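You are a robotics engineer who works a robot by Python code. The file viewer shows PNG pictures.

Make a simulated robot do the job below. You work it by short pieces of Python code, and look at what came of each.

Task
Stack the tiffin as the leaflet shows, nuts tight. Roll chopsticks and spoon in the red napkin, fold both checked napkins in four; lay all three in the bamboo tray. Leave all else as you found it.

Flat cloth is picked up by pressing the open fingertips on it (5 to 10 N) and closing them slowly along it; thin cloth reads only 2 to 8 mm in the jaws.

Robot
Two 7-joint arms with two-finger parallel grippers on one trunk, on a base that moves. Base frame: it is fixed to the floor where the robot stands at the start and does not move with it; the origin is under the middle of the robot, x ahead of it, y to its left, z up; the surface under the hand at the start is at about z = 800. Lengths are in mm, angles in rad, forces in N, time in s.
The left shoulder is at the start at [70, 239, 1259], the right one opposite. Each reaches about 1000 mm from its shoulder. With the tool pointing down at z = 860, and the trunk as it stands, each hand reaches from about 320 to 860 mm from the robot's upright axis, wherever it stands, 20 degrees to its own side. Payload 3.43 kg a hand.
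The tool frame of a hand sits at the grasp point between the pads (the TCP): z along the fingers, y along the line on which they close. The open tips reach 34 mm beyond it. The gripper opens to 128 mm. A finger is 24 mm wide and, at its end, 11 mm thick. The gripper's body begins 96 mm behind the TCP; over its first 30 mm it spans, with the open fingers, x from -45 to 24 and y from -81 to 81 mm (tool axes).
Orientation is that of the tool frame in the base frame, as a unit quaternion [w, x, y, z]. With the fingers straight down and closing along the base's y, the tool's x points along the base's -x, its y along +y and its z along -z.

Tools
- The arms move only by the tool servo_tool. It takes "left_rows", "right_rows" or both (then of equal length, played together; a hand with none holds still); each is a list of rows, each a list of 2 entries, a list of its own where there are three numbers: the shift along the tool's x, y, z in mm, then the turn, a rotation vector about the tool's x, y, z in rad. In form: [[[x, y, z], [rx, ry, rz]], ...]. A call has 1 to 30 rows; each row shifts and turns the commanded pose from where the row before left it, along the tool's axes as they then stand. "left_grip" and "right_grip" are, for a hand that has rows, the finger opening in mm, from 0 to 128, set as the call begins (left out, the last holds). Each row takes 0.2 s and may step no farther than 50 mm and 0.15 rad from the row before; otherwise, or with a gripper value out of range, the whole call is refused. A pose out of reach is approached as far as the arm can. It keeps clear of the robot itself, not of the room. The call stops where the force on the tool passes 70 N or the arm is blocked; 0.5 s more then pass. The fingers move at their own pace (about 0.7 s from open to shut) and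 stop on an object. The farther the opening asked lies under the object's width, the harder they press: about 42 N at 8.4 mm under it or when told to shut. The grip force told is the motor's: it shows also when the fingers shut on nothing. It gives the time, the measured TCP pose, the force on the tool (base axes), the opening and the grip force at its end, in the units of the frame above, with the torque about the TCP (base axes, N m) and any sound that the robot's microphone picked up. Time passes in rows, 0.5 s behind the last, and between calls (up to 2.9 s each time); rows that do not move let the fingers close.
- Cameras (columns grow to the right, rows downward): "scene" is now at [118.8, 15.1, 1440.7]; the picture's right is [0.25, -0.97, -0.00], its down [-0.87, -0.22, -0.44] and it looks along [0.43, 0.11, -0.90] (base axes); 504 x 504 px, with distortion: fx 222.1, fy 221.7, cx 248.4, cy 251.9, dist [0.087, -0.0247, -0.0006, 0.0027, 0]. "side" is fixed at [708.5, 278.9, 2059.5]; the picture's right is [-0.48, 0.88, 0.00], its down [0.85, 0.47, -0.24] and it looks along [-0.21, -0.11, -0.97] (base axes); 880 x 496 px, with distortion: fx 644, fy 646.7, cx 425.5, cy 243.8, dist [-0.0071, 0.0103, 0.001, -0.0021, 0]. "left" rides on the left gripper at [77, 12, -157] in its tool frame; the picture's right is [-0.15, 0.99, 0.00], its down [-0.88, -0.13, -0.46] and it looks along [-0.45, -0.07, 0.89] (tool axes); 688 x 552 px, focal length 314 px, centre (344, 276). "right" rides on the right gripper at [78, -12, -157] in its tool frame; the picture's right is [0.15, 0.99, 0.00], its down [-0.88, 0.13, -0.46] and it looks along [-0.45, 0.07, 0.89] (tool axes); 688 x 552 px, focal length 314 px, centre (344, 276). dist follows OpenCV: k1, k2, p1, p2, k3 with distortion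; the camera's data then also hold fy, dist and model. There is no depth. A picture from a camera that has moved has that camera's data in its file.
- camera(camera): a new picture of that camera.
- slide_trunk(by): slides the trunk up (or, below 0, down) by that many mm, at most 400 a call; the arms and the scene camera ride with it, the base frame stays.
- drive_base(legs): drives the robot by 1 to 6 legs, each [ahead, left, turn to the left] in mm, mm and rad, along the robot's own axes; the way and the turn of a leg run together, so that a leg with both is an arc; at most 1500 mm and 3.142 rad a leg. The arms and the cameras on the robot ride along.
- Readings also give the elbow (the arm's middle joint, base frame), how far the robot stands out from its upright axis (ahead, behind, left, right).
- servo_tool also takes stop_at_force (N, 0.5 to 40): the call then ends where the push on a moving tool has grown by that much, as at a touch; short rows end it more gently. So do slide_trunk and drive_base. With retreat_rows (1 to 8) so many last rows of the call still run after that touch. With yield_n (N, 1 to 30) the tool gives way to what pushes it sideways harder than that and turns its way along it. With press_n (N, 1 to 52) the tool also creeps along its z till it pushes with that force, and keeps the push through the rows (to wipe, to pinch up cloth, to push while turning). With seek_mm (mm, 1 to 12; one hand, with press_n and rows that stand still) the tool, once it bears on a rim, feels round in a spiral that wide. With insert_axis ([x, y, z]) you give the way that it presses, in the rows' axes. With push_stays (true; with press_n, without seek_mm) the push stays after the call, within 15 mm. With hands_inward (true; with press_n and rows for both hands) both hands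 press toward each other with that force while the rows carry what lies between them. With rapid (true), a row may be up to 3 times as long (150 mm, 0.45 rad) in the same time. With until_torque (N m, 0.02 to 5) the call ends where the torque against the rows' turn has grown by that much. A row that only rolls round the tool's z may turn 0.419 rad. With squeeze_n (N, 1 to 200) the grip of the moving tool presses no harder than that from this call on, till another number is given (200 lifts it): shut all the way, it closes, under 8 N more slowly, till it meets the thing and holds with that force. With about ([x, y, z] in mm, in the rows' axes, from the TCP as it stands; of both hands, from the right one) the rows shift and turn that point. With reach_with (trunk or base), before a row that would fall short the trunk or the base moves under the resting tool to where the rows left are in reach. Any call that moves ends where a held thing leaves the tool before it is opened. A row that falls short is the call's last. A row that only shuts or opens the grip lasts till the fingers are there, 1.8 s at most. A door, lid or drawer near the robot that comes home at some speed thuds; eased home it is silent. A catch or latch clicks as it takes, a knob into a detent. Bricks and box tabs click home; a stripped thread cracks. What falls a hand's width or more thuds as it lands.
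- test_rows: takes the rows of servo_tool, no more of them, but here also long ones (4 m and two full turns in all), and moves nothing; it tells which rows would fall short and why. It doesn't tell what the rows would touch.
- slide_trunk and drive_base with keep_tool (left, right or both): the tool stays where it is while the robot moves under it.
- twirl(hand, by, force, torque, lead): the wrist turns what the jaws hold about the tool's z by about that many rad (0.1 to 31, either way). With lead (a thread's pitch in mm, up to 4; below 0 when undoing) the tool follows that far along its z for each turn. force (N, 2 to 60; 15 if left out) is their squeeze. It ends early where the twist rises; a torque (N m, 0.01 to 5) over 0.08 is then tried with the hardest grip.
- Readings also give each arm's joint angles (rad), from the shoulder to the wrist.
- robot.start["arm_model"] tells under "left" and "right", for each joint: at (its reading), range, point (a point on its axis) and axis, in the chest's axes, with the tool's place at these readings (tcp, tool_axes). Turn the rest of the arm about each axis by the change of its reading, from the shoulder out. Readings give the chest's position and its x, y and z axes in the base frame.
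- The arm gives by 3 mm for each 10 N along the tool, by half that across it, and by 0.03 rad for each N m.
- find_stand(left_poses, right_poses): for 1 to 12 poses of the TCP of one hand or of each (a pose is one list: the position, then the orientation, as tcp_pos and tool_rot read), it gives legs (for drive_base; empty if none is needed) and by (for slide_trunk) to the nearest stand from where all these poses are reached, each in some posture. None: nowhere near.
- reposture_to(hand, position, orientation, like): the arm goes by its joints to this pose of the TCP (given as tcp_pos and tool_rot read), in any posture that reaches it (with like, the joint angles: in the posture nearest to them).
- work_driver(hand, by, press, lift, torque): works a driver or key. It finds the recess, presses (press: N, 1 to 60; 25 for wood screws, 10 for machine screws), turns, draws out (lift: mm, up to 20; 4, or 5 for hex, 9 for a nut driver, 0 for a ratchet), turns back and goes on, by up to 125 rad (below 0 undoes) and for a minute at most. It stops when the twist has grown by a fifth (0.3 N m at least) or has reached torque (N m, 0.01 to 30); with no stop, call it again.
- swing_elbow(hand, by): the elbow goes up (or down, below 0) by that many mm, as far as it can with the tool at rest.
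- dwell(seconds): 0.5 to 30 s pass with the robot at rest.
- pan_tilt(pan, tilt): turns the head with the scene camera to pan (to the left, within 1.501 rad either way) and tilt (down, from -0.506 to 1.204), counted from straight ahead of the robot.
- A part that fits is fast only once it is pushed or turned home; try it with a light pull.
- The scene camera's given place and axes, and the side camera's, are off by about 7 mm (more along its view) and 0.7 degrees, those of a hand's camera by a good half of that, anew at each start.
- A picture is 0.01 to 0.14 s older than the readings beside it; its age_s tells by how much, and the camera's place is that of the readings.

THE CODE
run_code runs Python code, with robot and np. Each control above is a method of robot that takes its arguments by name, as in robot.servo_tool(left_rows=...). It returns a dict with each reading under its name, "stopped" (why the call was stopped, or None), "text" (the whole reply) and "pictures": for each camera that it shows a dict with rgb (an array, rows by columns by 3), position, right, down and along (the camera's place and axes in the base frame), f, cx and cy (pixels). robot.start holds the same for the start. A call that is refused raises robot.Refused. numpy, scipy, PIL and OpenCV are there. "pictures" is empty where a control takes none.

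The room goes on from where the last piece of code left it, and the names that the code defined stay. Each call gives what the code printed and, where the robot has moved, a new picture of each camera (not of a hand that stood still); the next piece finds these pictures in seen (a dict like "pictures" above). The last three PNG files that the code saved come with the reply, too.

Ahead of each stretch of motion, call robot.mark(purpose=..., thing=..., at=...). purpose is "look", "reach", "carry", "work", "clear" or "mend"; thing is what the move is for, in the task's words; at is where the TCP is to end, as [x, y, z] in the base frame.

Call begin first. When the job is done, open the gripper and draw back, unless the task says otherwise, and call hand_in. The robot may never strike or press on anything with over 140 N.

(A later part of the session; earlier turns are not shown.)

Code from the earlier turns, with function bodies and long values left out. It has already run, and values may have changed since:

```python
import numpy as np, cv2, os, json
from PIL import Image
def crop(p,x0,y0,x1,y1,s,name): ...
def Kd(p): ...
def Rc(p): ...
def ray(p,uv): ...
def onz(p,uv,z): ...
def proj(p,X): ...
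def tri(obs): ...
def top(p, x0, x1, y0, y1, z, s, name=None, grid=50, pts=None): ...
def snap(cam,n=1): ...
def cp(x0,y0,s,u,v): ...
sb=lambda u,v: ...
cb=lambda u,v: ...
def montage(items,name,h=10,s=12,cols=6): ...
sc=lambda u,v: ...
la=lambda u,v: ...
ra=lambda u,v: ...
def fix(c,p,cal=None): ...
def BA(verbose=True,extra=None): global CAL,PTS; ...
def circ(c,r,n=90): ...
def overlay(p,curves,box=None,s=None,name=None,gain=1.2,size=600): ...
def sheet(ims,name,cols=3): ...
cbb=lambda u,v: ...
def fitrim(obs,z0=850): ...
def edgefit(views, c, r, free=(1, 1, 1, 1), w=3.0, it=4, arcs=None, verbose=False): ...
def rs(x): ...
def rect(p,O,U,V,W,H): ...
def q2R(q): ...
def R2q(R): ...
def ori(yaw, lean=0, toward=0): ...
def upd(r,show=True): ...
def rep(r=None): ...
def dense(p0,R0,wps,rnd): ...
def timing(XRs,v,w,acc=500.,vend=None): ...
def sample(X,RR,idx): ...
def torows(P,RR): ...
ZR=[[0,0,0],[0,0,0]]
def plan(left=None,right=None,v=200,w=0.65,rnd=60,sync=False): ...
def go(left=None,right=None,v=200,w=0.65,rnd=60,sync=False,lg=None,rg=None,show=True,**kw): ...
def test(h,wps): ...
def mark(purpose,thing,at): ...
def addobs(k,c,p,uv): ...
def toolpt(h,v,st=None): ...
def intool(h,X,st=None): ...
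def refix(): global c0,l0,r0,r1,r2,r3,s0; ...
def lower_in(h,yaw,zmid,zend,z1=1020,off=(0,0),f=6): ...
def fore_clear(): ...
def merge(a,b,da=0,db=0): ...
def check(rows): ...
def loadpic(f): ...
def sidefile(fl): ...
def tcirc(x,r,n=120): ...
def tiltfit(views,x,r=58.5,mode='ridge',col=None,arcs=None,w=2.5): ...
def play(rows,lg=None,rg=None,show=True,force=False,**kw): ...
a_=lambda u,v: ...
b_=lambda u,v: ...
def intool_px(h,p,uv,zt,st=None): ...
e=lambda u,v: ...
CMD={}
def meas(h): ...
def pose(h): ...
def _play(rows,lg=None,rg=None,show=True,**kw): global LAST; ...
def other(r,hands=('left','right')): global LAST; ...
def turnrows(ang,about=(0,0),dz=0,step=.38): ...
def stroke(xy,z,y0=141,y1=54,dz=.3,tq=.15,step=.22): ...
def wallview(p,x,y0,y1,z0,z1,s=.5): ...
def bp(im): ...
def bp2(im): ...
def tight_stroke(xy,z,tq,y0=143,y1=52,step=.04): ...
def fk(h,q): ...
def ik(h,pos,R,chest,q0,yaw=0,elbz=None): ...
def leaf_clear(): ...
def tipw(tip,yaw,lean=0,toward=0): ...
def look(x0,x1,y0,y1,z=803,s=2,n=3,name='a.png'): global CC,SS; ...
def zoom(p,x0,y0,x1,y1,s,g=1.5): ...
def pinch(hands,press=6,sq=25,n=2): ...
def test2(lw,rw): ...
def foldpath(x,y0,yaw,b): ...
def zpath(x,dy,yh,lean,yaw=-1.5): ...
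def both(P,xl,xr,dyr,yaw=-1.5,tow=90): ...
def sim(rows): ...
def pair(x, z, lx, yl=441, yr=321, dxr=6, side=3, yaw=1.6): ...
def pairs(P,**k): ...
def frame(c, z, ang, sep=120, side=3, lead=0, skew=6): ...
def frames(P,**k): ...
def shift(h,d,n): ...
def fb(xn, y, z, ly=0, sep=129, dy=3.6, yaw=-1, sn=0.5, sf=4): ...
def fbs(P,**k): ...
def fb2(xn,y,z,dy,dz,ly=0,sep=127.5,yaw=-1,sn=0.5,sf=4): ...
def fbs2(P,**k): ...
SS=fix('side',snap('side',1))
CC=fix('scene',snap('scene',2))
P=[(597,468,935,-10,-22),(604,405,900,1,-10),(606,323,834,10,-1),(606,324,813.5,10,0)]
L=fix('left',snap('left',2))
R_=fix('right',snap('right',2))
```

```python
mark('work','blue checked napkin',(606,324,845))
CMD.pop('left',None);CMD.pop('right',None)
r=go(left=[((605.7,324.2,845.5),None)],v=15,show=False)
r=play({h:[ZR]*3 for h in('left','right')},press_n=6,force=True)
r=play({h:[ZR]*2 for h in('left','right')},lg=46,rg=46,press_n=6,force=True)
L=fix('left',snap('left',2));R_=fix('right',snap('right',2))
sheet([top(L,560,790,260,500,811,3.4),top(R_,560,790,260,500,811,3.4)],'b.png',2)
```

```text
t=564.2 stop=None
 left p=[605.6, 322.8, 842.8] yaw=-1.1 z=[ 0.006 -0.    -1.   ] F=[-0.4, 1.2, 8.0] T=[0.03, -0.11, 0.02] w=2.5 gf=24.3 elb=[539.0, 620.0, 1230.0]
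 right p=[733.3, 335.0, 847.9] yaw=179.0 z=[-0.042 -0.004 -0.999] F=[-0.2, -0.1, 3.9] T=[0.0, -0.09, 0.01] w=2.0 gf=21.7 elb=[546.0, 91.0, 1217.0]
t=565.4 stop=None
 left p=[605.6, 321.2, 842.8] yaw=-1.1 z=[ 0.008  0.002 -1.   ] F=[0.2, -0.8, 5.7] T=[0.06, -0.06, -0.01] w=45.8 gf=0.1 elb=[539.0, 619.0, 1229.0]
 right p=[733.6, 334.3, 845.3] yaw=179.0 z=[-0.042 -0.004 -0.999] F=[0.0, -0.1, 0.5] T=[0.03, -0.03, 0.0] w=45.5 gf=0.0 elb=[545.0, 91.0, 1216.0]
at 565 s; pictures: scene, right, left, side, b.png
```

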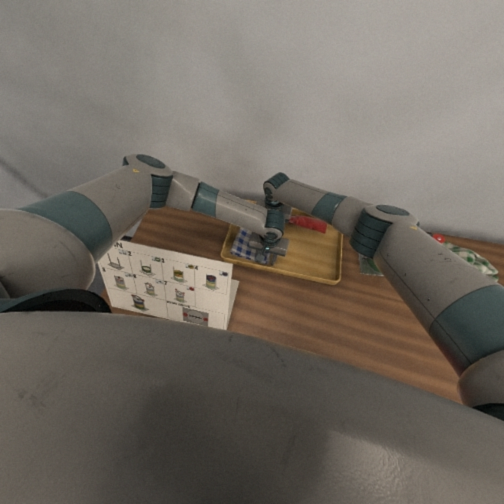

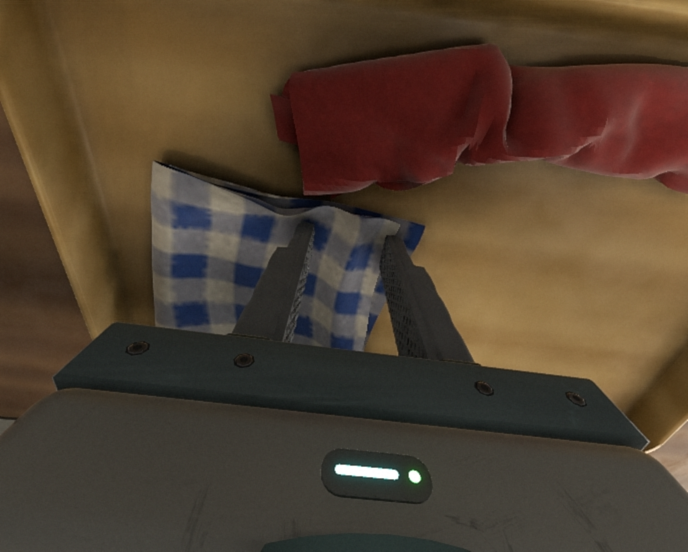

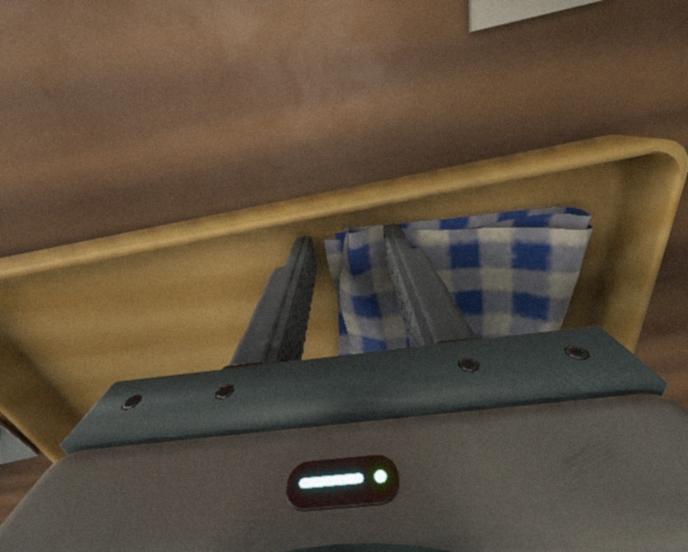

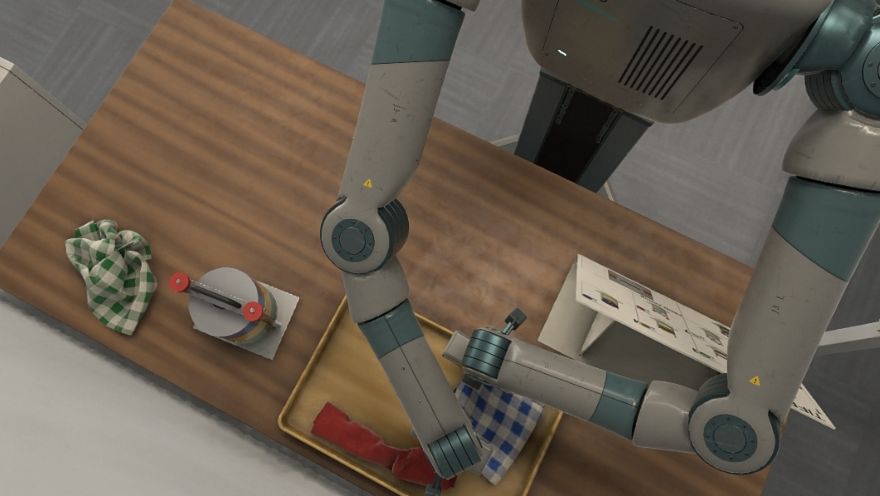

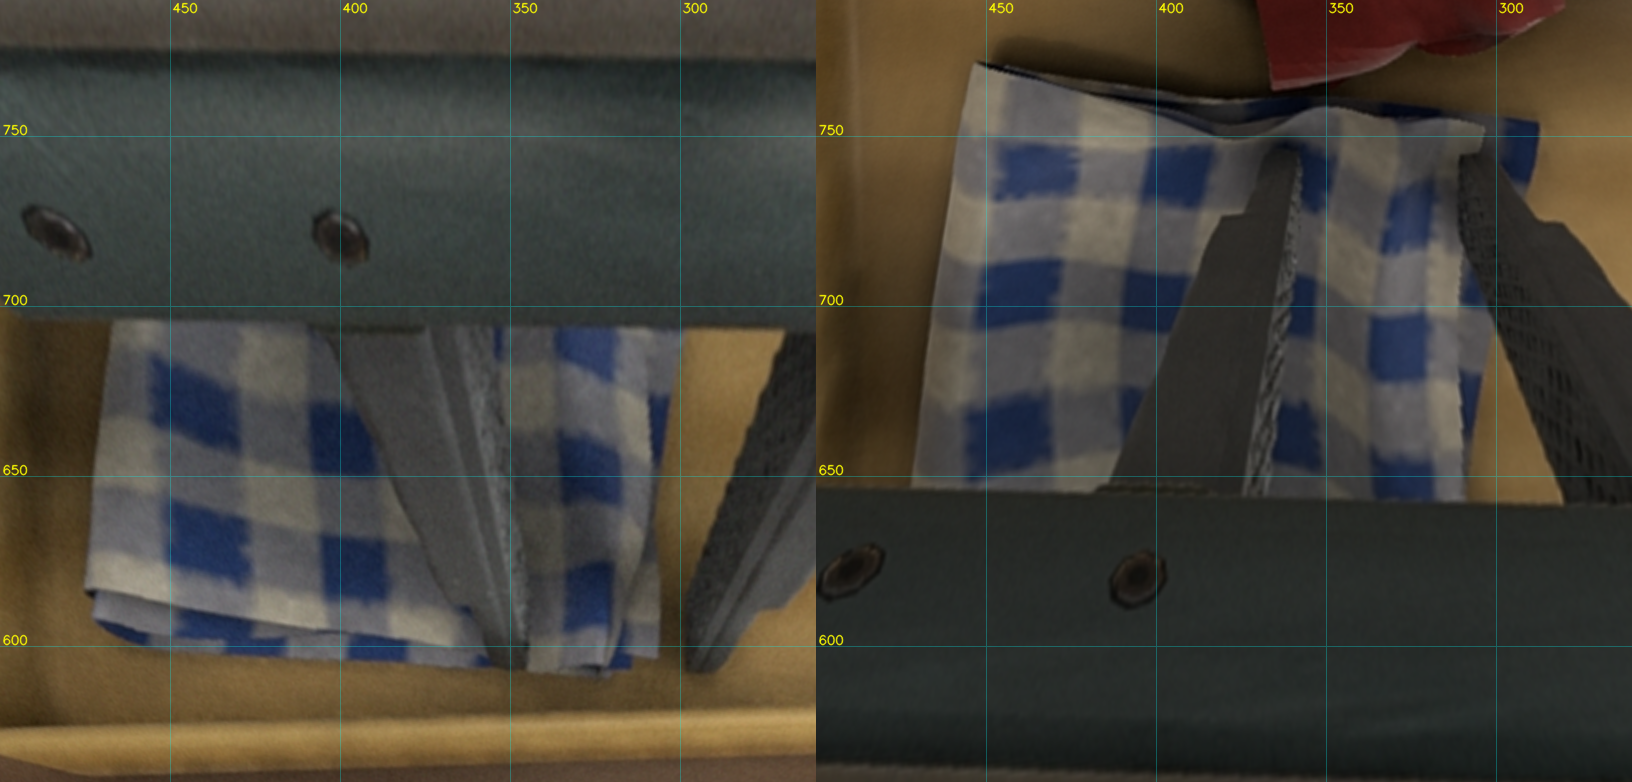

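```python
ims=[]
for nm in ('R11','R15','R22','R25','R27','R28'):
    p=fix('right',globals()[nm]);print(nm,np.round(p['position']))
    ims.append(top(p,680,910,-540,-260,812,2.2))
sheet(ims,'a.png',3)
SS=fix('side',snap('side',8))
top(SS,680,910,-540,-260,815,4,'b.png')
```

```text
R11 [ 654. -144. 1211.]
R15 [ 640. -448. 1199.]
R22 [ 804. -223. 1203.]
R25 [ 726. -276. 1039.]
R27 [ 676. -464. 1035.]
R28 [ 674. -462.  996.]
at 565 s; pictures: a.png, b.png
```

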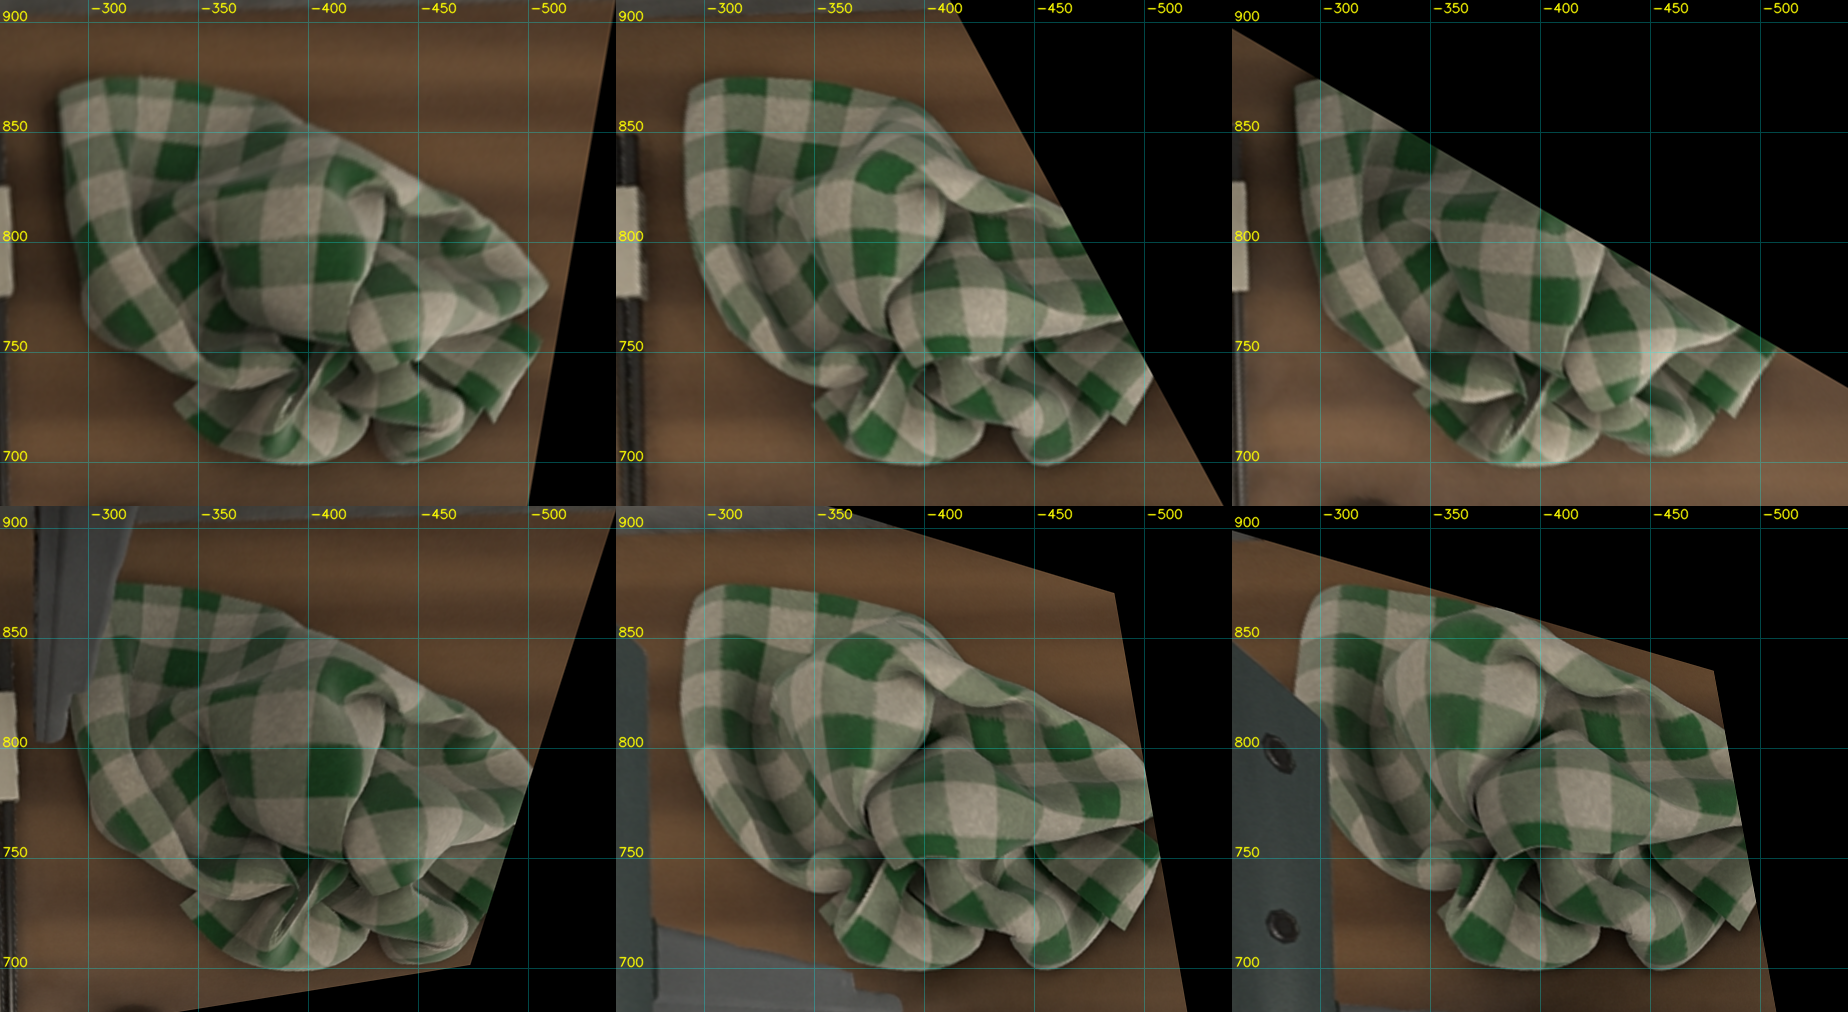

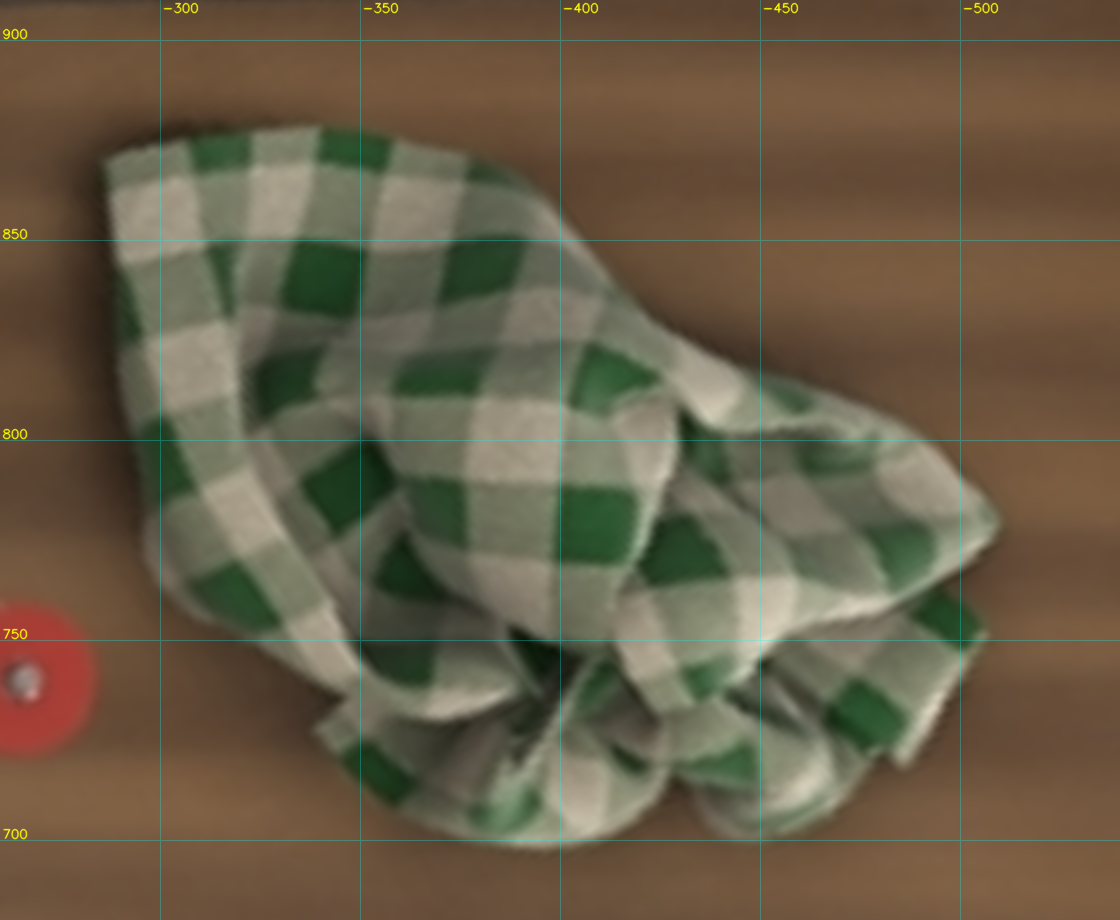

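```python
ims=[]
for nm in ('R11','R15','R22','R25','R27','R28'):
    p=fix('right',globals()[nm])
    uv=proj(p,np.array([[x,y,z] for x in(690,885) for y in(-280,-525) for z in(800,850)],float))
    x0,y0=np.maximum(uv.min(0),0).astype(int);x1,y1=np.minimum(uv.max(0),[688,552]).astype(int)
    im=p['rgb'][y0:y1,x0:x1];s=min(950/im.shape[1],640/im.shape[0])
    im=cv2.resize(im,None,fx=s,fy=s,interpolation=cv2.INTER_CUBIC);im=np.clip(255*(im/255.)**.75,0,255).astype(np.uint8)
    ims.append(im);print(nm,x0,y0,s)
sheet(ims[:4],'a.png',2);sheet(ims[4:],'b.png',2)
```

```text
R11 0 17 2.5196850393700787
R15 57 0 2.7467811158798283
R22 351 0 2.8273809523809526
R25 0 0 1.871345029239766
R27 0 0 1.7297297297297298
R28 0 0 1.56479217603912
at 565 s; pictures: a.png, b.png
```

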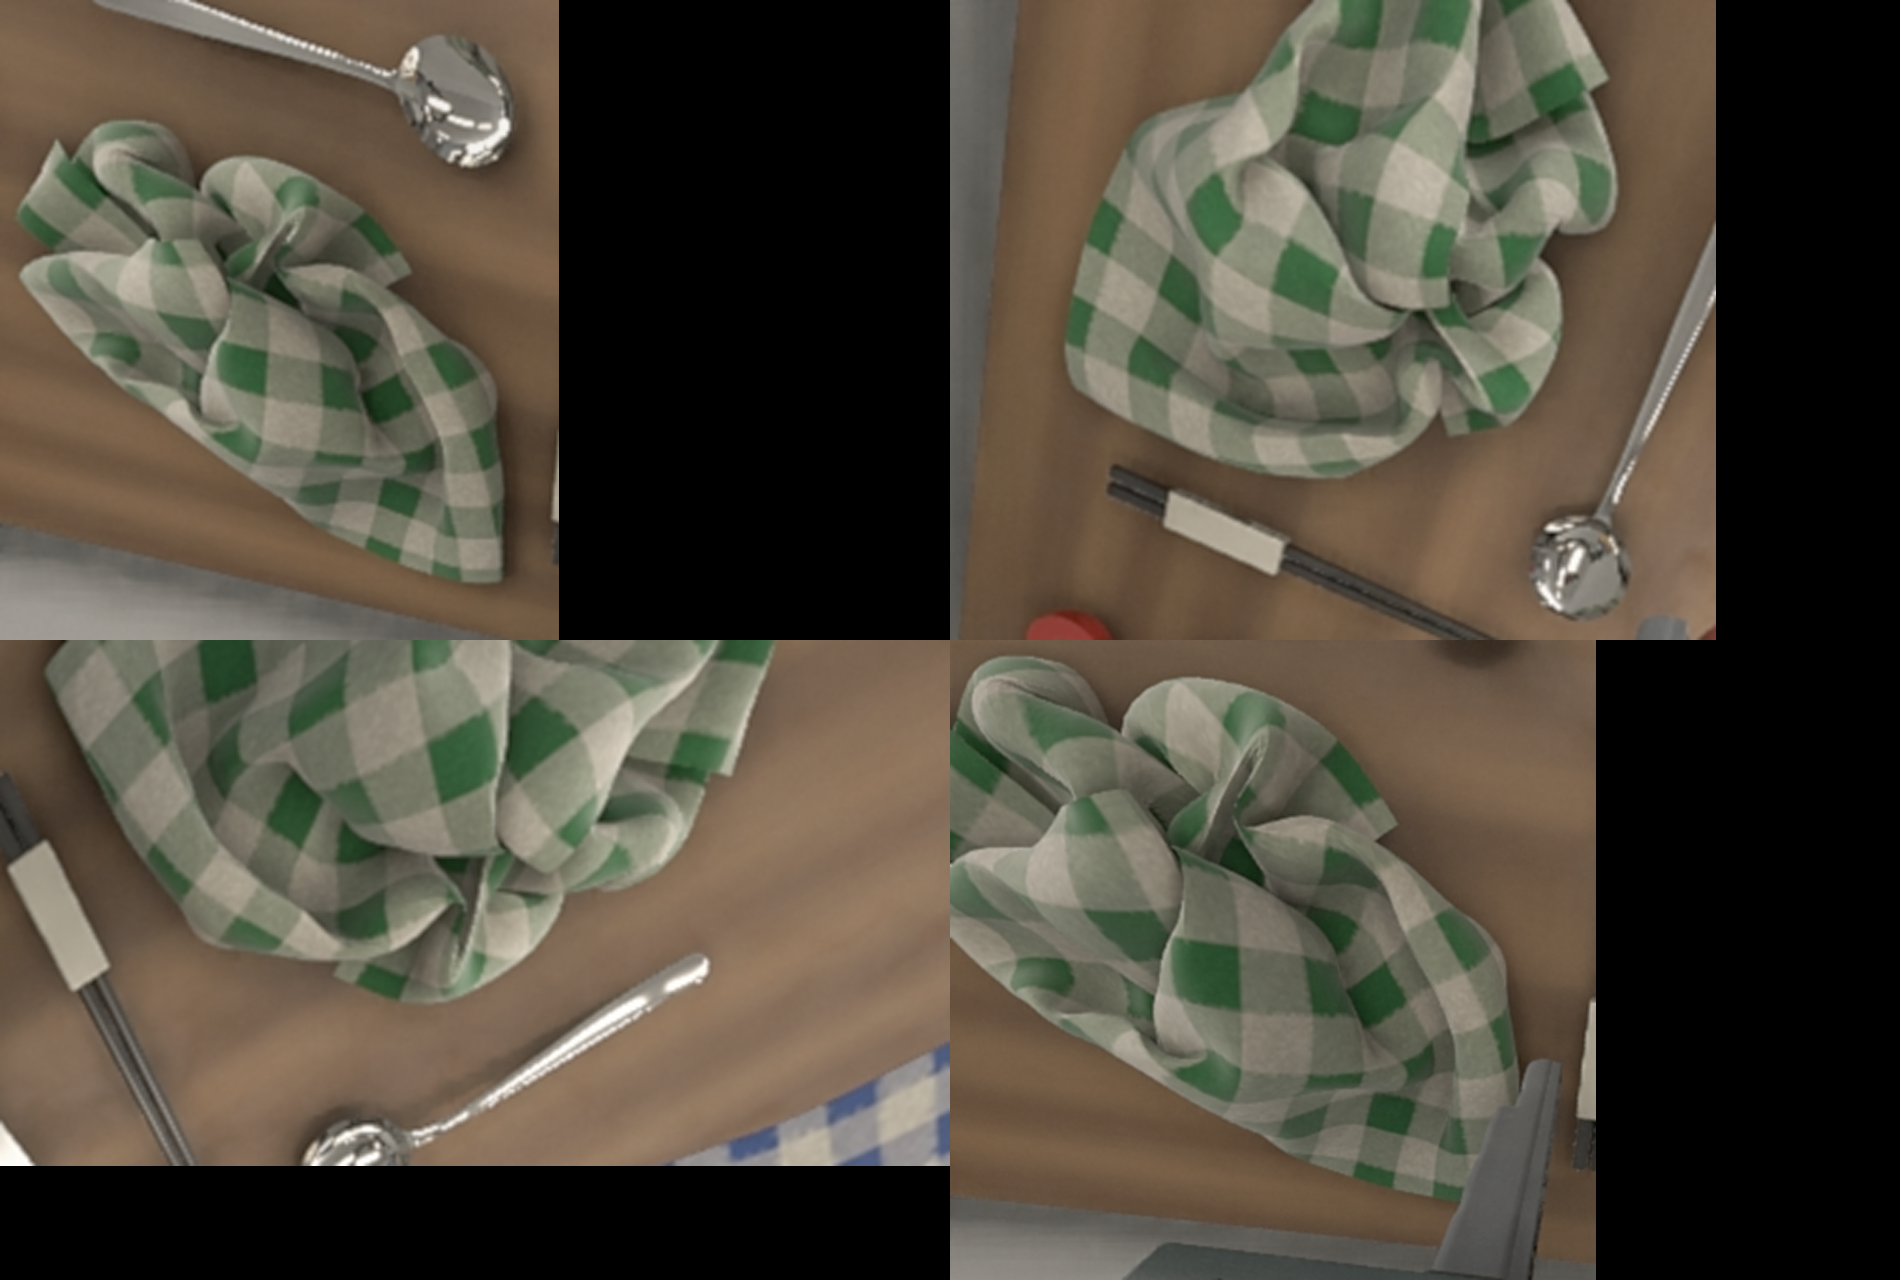

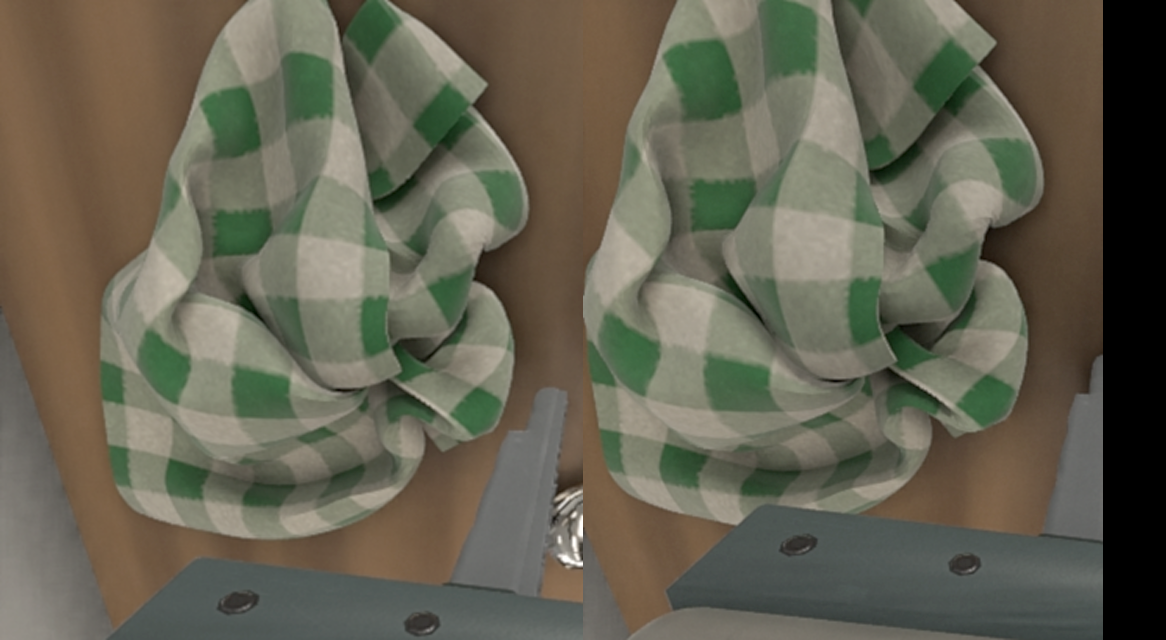

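```python
F={n:fix('right',globals()[n]) for n in('R11','R15','R22','R25','R27','R28')}
def uvs(n,u,v):
    x0,y0,s,ox,oy={'R11':(0,17,2.5197,0,0),'R15':(57,0,2.7468,950,0),'R22':(351,0,2.8274,0,640),'R25':(0,0,1.8713,950,640),'R27':(0,0,1.7297,0,0),'R28':(0,0,1.5648,583,0)}[n]
    return (F[n],(x0+(u-ox+.5)/s-.5,y0+(v-oy+.5)/s-.5))
print('P',tri([uvs('R11',57,140),uvs('R15',1608,78),uvs('R22',731,775),uvs('R27',487,85),uvs('R28',996,44)]))
print('P green sq, inner end at edge',tri([uvs('R15',1541,114),uvs('R27',432,148),uvs('R28',935,111)]))
print('P cream edge fold',tri([uvs('R11',17,215),uvs('R27',378,-2)]))
print('Q',tri([uvs('R11',411,272),uvs('R15',1449,437),uvs('R22',334,973),uvs('R25',1396,825),uvs('R27',444,452)]))
print('S',tri([uvs('R15',1448,305),uvs('R27',399,372),uvs('R28',896,362),uvs('R25',1123,790),uvs('R11',198,240)]))
```

```text
P (array([ 718.5193942 , -491.87621132,  804.79264011]), [1.1, 0.6, 1.3, 0.3, 0.5])
P green sq, inner end at edge (array([ 731.70460521, -469.43762577,  821.49284899]), [0.4, 0.5, 0.2])
P cream edge fold (array([ 753.86250972, -507.96933793,  809.43219717]), [0.2, 0.2])
Q (array([ 728.66290521, -345.67969588,  799.22919374]), [0.6, 0.4, 0.9, 0.6, 0.7])
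S (array([ 731.77752491, -400.99808078,  854.23272888]), [0.4, 0.5, 0.1, 0.7, 0.9])
at 565 s; pictures: none, as the robot has not moved
```

```python
CMD.pop('left',None);CMD.pop('right',None)
mark('clear','blue checked napkin',(760,200,1094))
lw=[tipw((605,321,850),-1),tipw((560,230,960),-30)]
rw=[tipw((735,334,852),179,2,180),tipw((760,260,1000),150),tipw((760,190,1062),110)]
r=go(left=lw,right=rw,v=190,w=0.7,rnd=30)
look(540,900,20,520,z=810,s=1.9,n=3,name='a.png')
R_=fix('right',snap('right',2));L=fix('left',snap('left',2))
sheet([top(L,560,800,260,510,811,3.4),top(SS,560,800,260,510,811,3.4)],'b.png',2)
print(leaf_clear())
```

```text
t=568.9 stop=None
 left p=[559.7, 231.3, 991.7] yaw=-29.5 z=[ 0.004 -0.001 -1.   ] F=[-0.4, 0.2, -0.8] T=[-0.04, -0.07, 0.0] w=46.0 gf=0.1 elb=[588.0, 559.0, 1310.0]
 right p=[760.5, 188.1, 1095.0] yaw=110.1 z=[ 0.002  0.006 -1.   ] F=[-0.4, 0.2, -0.1] T=[-0.04, -0.09, 0.0] w=45.5 gf=0.1 elb=[570.0, -95.0, 1312.0]
(226, 279)
at 569 s; pictures: scene, right, left, side, a.png, b.png
```

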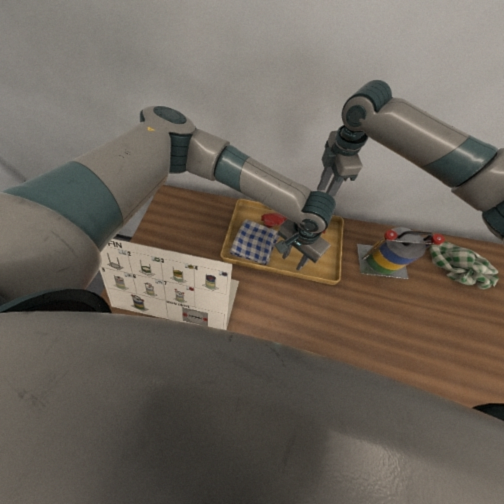

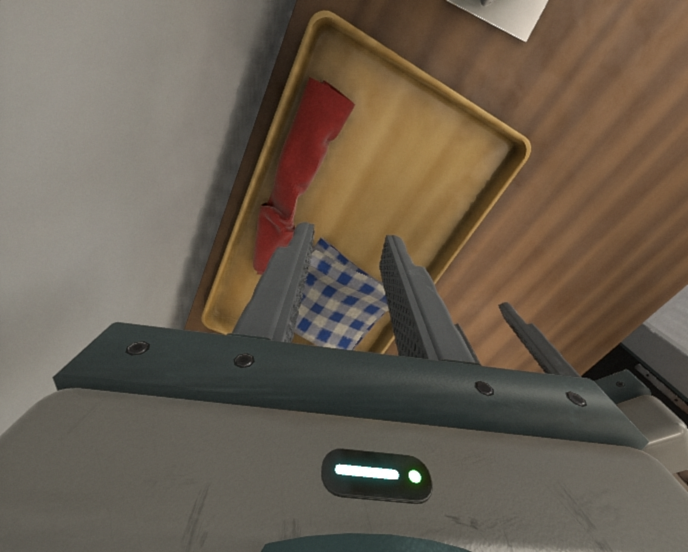

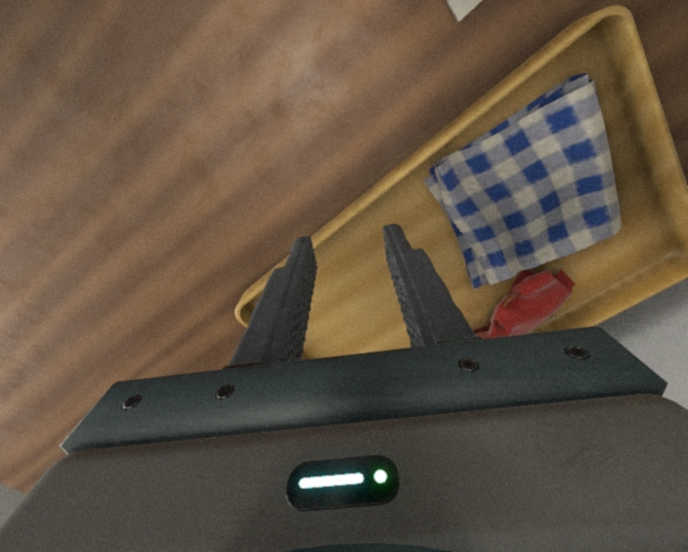

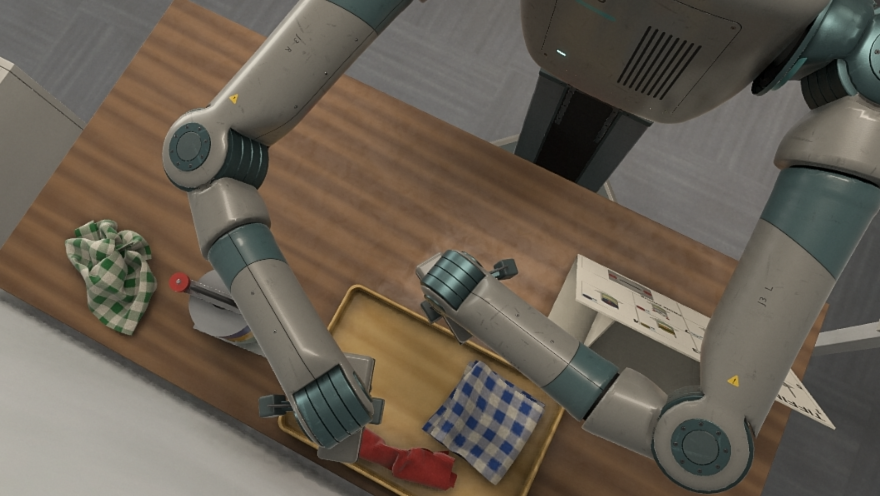

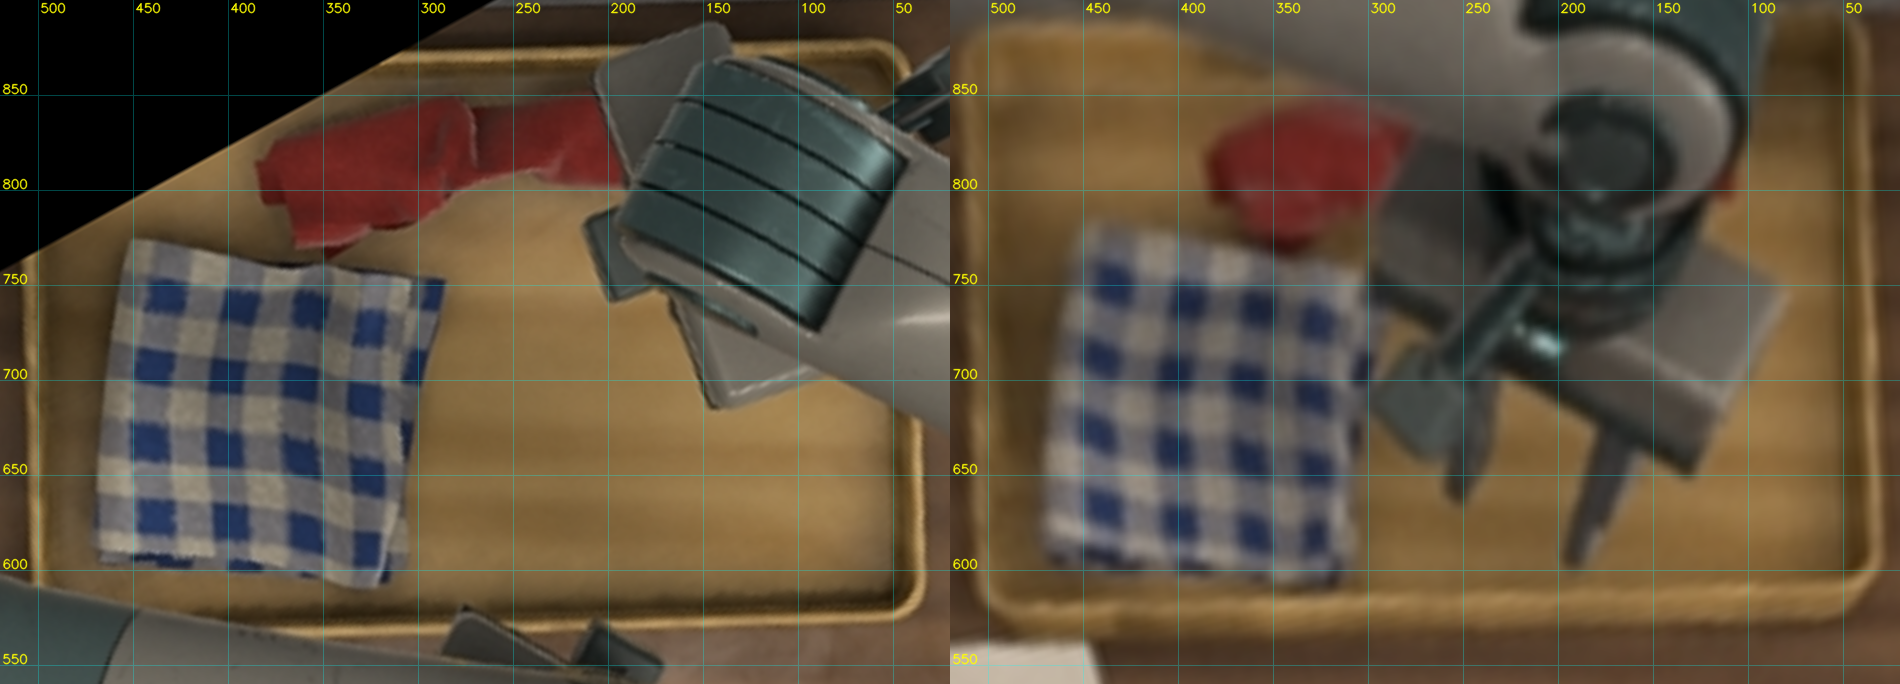

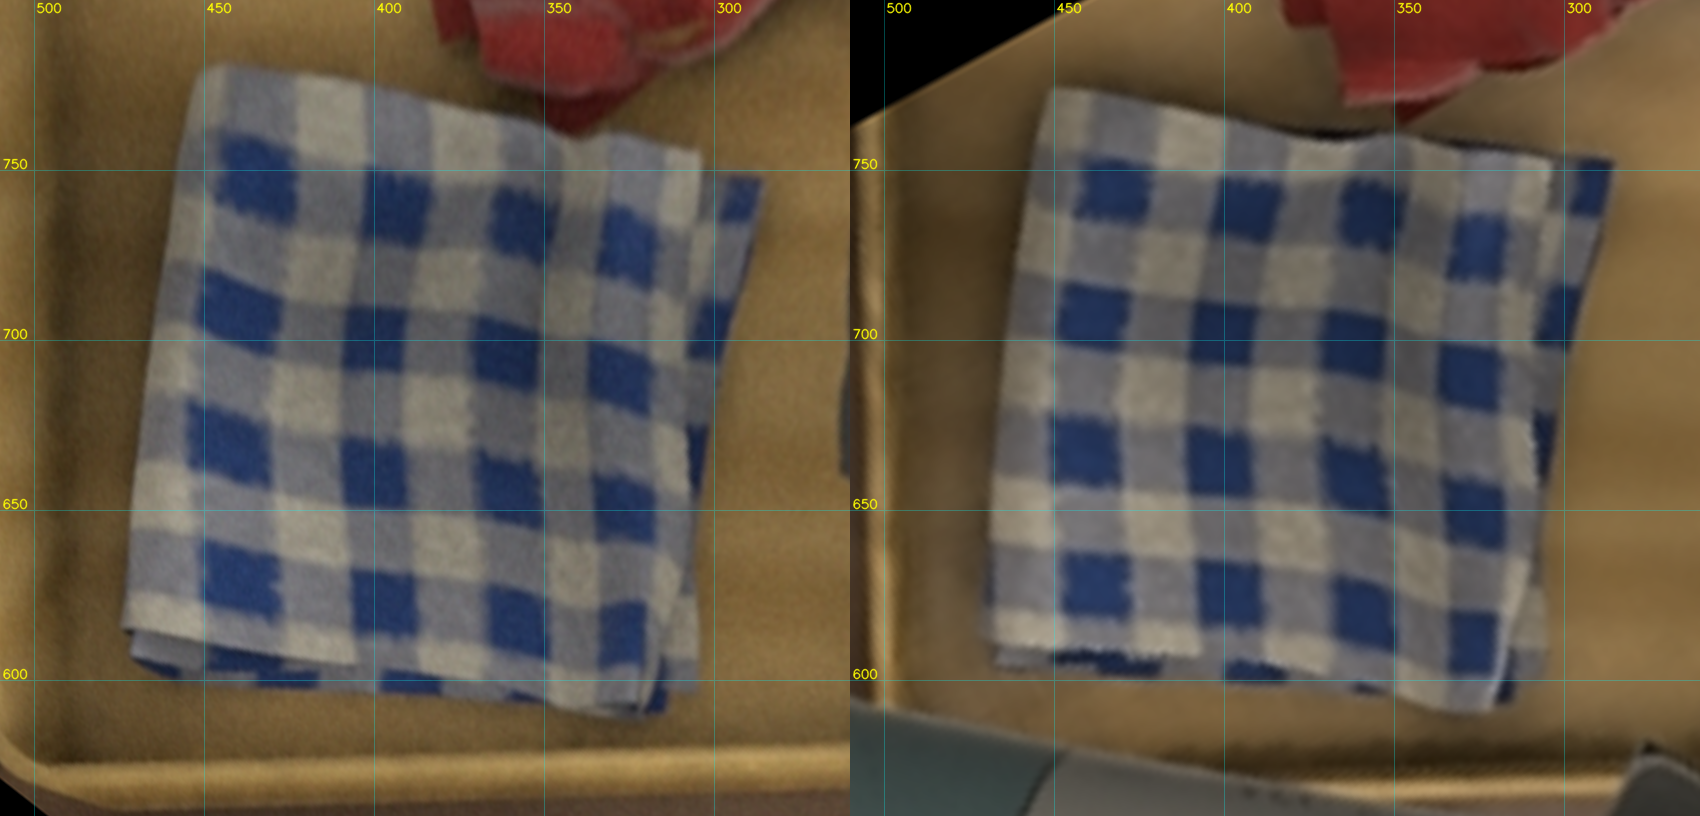

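```python
mark('reach','green checked napkin',(690,-400,965))
r=robot.drive_base(legs=[[-58,-440,-0.01]]);other(r)
print(r['stopped'],[l for l in r['text'].split('\n') if 'robot x' in l or 'chest pos' in l])
if not r['stopped']:
    r=go(right=[tipw((695,-330,1040),97,5,0),tipw((700,-400,930),90,22,0)],v=170,rnd=50)
R_=fix('right',snap('right',4));L=fix('left',snap('left',3))
Image.fromarray(np.clip(255*(cv2.resize(R_['rgb'][60:400,80:480],None,fx=3,fy=3,interpolation=cv2.INTER_CUBIC)/255.)**.8,0,255).astype(np.uint8)).save('r.png')
print(proj(R_,np.array([[731.8,-401,854.2],[718.5,-492,805],[728.7,-345.7,799]])))
print(proj(L,np.array([[731.8,-401,854.2]])))
```

```text
t=571.8 stop=None
 left p=[505.6, -207.9, 991.7] yaw=-29.8 z=[ 0.001 -0.002 -1.   ] F=[-0.1, -0.1, -0.3] T=[0.03, -0.03, 0.02] w=46.0 gf=0.0 elb=[534.0, 118.0, 1311.0]
 right p=[705.9, -251.7, 1095.2] yaw=110.0 z=[-0.002  0.001 -1.   ] F=[-0.3, -0.5, -0.1] T=[0.11, -0.08, -0.01] w=45.5 gf=0.1 elb=[514.0, -536.0, 1312.0]
None ['robot x, y, heading: [62.7, -159.3, 0.005]', 'chest position: [67.2, -155.4, 1448.2]']
t=573.9 stop=None
 right p=[686.6, -402.1, 961.2] yaw=89.8 z=[ 0.376  0.001 -0.927] F=[0.6, -0.2, 0.3] T=[0.01, 0.1, 0.02] w=45.5 gf=0.1 elb=[392.0, -667.0, 1240.0]
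[[345.96542535 213.16431091]
 [395.67242544 105.58456604]
 [359.15595195 251.45033213]]
[[339.18735757 417.82482952]]
at 574 s; pictures: scene, right, left, side, r.png
```

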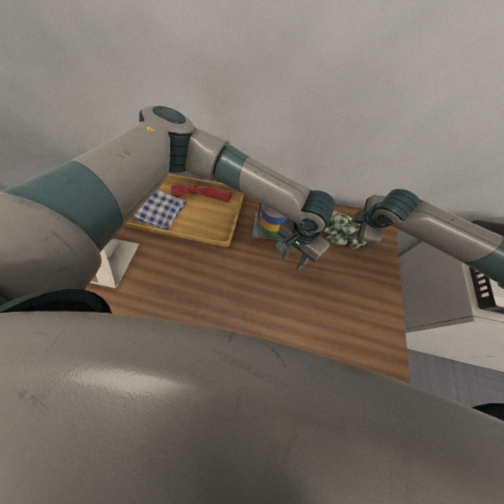

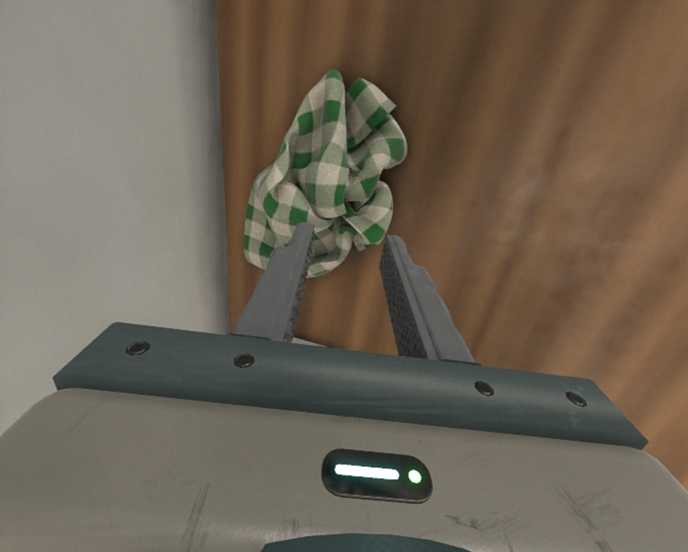

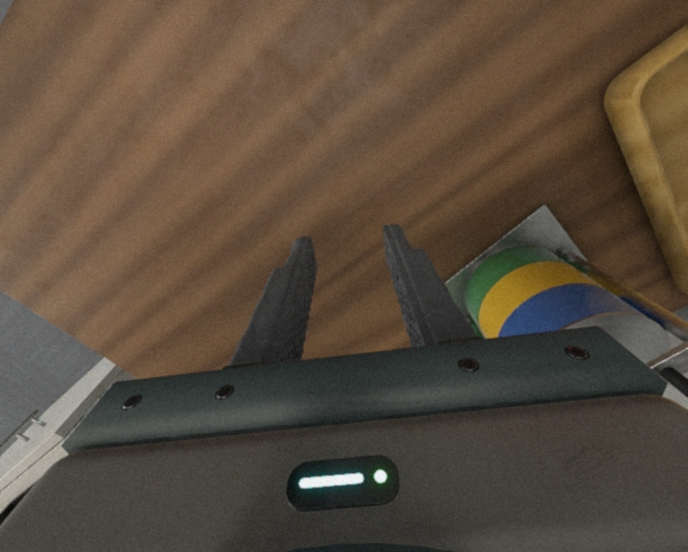

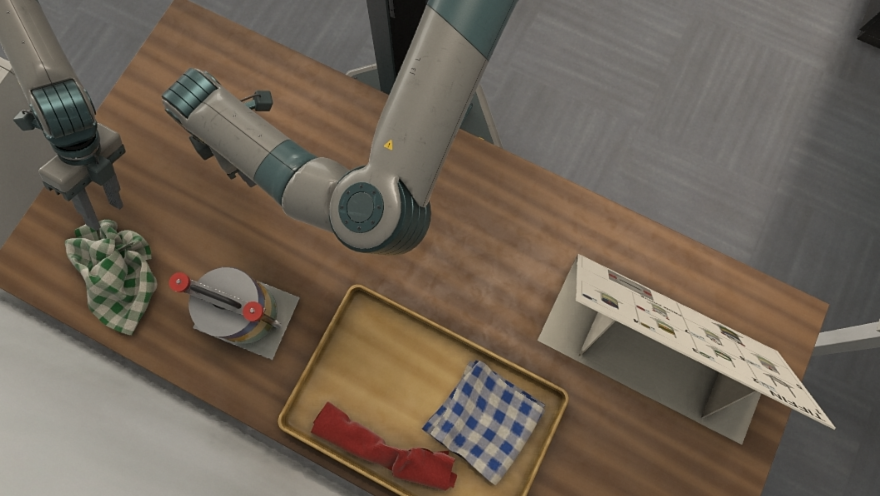

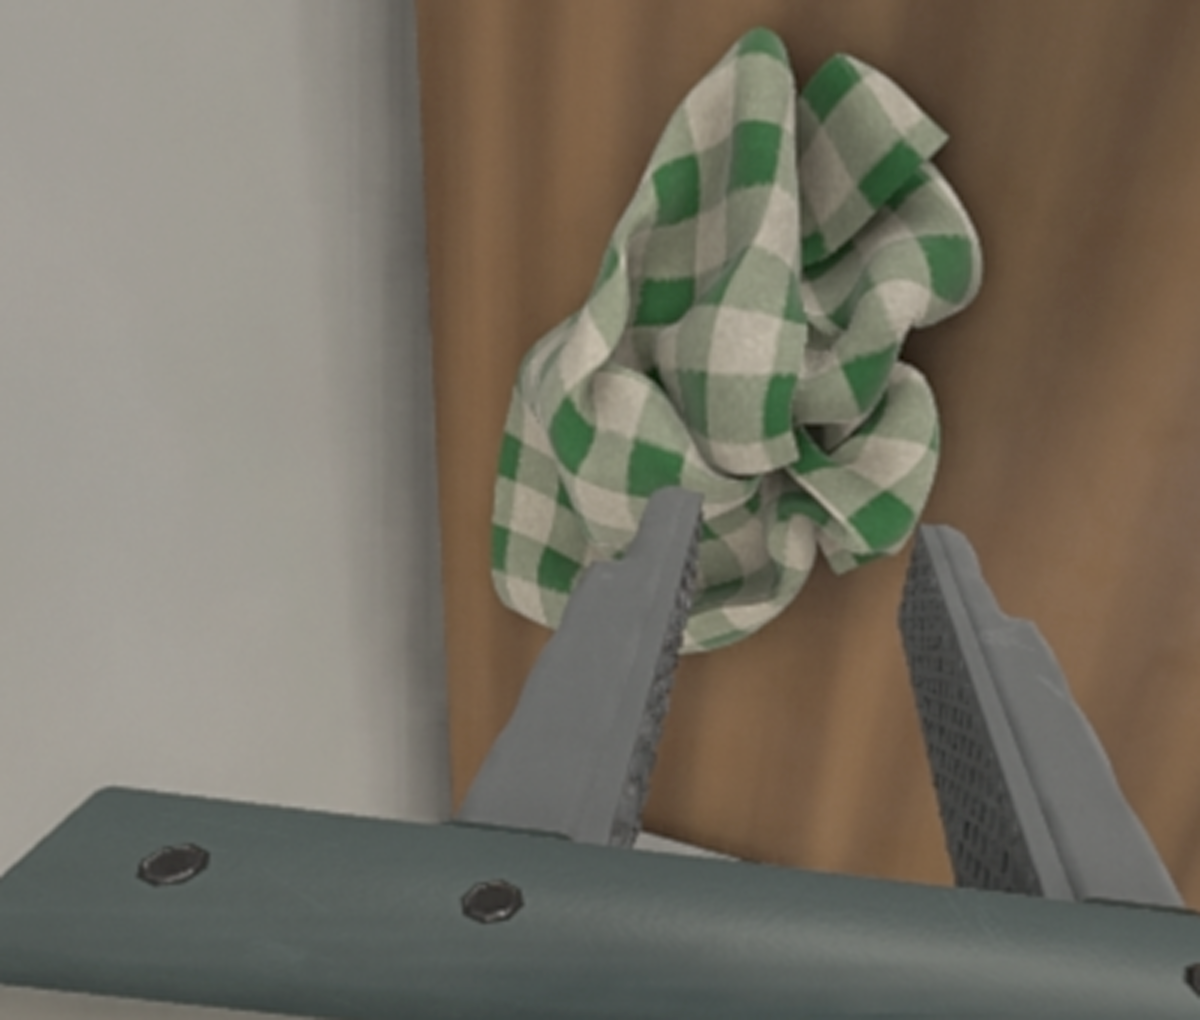

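```python
RG=R_
def g(u,v): return (RG,(80+(u+.5)/3-.5,60+(v+.5)/3-.5))
for nm,obs in {'S':[g(797,460),uvs('R27',399,372),uvs('R25',1123,790)],
 'gin1':[g(762,432),uvs('R27',364,348),uvs('R28',851,333)],
 'gin2':[g(767,377),uvs('R27',364,297),uvs('R28',849,281)],
 'c1':[g(708,372),uvs('R27',298,296),uvs('R28',778,279)],
 'c2':[g(717,308),uvs('R27',297,236),uvs('R28',777,216)]}.items(): print(nm,tri(obs))
# dense heights by plane sweep over several views
views=[RG,F['R15'],F['R27'],F['R28'],F['R25'],F['R22'],F['R11']]
zs=np.arange(799,872,1.5);cost=[]
for z in zs:
    T=[top(p,685,800,-480,-340,z,2,grid=0).astype(np.float32) for p in views]
    G=[cv2.cvtColor(t,cv2.COLOR_RGB2GRAY) for t in T];M=[(t.sum(2)>0) for t in T]
    G=[(x-cv2.GaussianBlur(x,(0,0),6)) for x in G]
    N=[]
    for x,m in zip(G[1:],M[1:]):
        a=cv2.GaussianBlur(x*G[0],(0,0),5);b=np.sqrt(cv2.GaussianBlur(x*x,(0,0),5)*cv2.GaussianBlur(G[0]**2,(0,0),5))+1e-3
        N.append(np.where(m,a/b,0))
    N=np.sort(np.array(N),0)[-4:].mean(0);cost.append(N)
cost=np.array(cost);Z=zs[cost.argmax(0)];C=cost.max(0)
print('     '+' '.join('%4d'%y for y in range(-350,-471,-10)))
for x in range(780,694,-5):
    print(x,' ',' '.join(('%4d'%Z[int((800-x)*2),int((-340-y)*2)]) if C[int((800-x)*2),int((-340-y)*2)]>.6 else '   .' for y in range(-350,-471,-10)))
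```

```text
S (array([ 731.8949799 , -401.23446557,  855.30415706]), [0.2, 0.1, 0.2])
gin1 (array([ 744.98368952, -406.60981889,  852.69119861]), [0.5, 0.6, 0.5])
gin2 (array([ 743.68341335, -423.4374721 ,  855.71064828]), [1.2, 0.9, 0.4])
c1 (array([ 766.05622175, -419.16054698,  850.39073855]), [0.3, 0.3, 0.5])
c2 (array([ 768.57127183, -436.1046114 ,  843.18812393]), [0.9, 0.7, 1.4])
     -350 -360 -370 -380 -390 -400 -410 -420 -430 -440 -450 -460 -470
780    805    .    .  860  857  856    .  844  799    .  826  824  808
775    803    .    .    .  857  863    .    .  842  835  829  827  827
770    802  814  832    .  854  850  851  851  851  845  839  832  829
765    803  800  830    .  854  853  854  854  853  848  839  835  829
760    815  817  815  848  854  854  854  854  853  847  839  820  820
755    818    .  824  845  854  856  857  854  848  844  799  820  820
750    823  829    .  839  853  857  857  853  848  839  799  824  824
745    830  832  836    .  853  857  857  848  848  827  803  805  808
740    835  833  839  842  838  856  857  860  827  829  811  805  812
735    830  832  839  836  838  832  839  868  836  829  823  806  812
730    830  833  830  836  838  832  847  842  844  835  833  815  808
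725    832  835    .  838  838  827  826  844  845  838  835  817  814
720    799    .    .  838  823  827  826  842  841  841  835  820  802
715      .    .  835  838  826  826  826  809  811  839  832  827  803
710      .    .  836  838  826  824  806  812  811  841  829  829  805
705      .    .  820  823  823  820  811  812  812  799  802  802  803
700      .    .  818  820  821  814  811  811  818  803  800  802  803
695      .    .    .    .  820  814  814  814    .  808  800  800  806
at 574 s; pictures: none, as the robot has not moved
```

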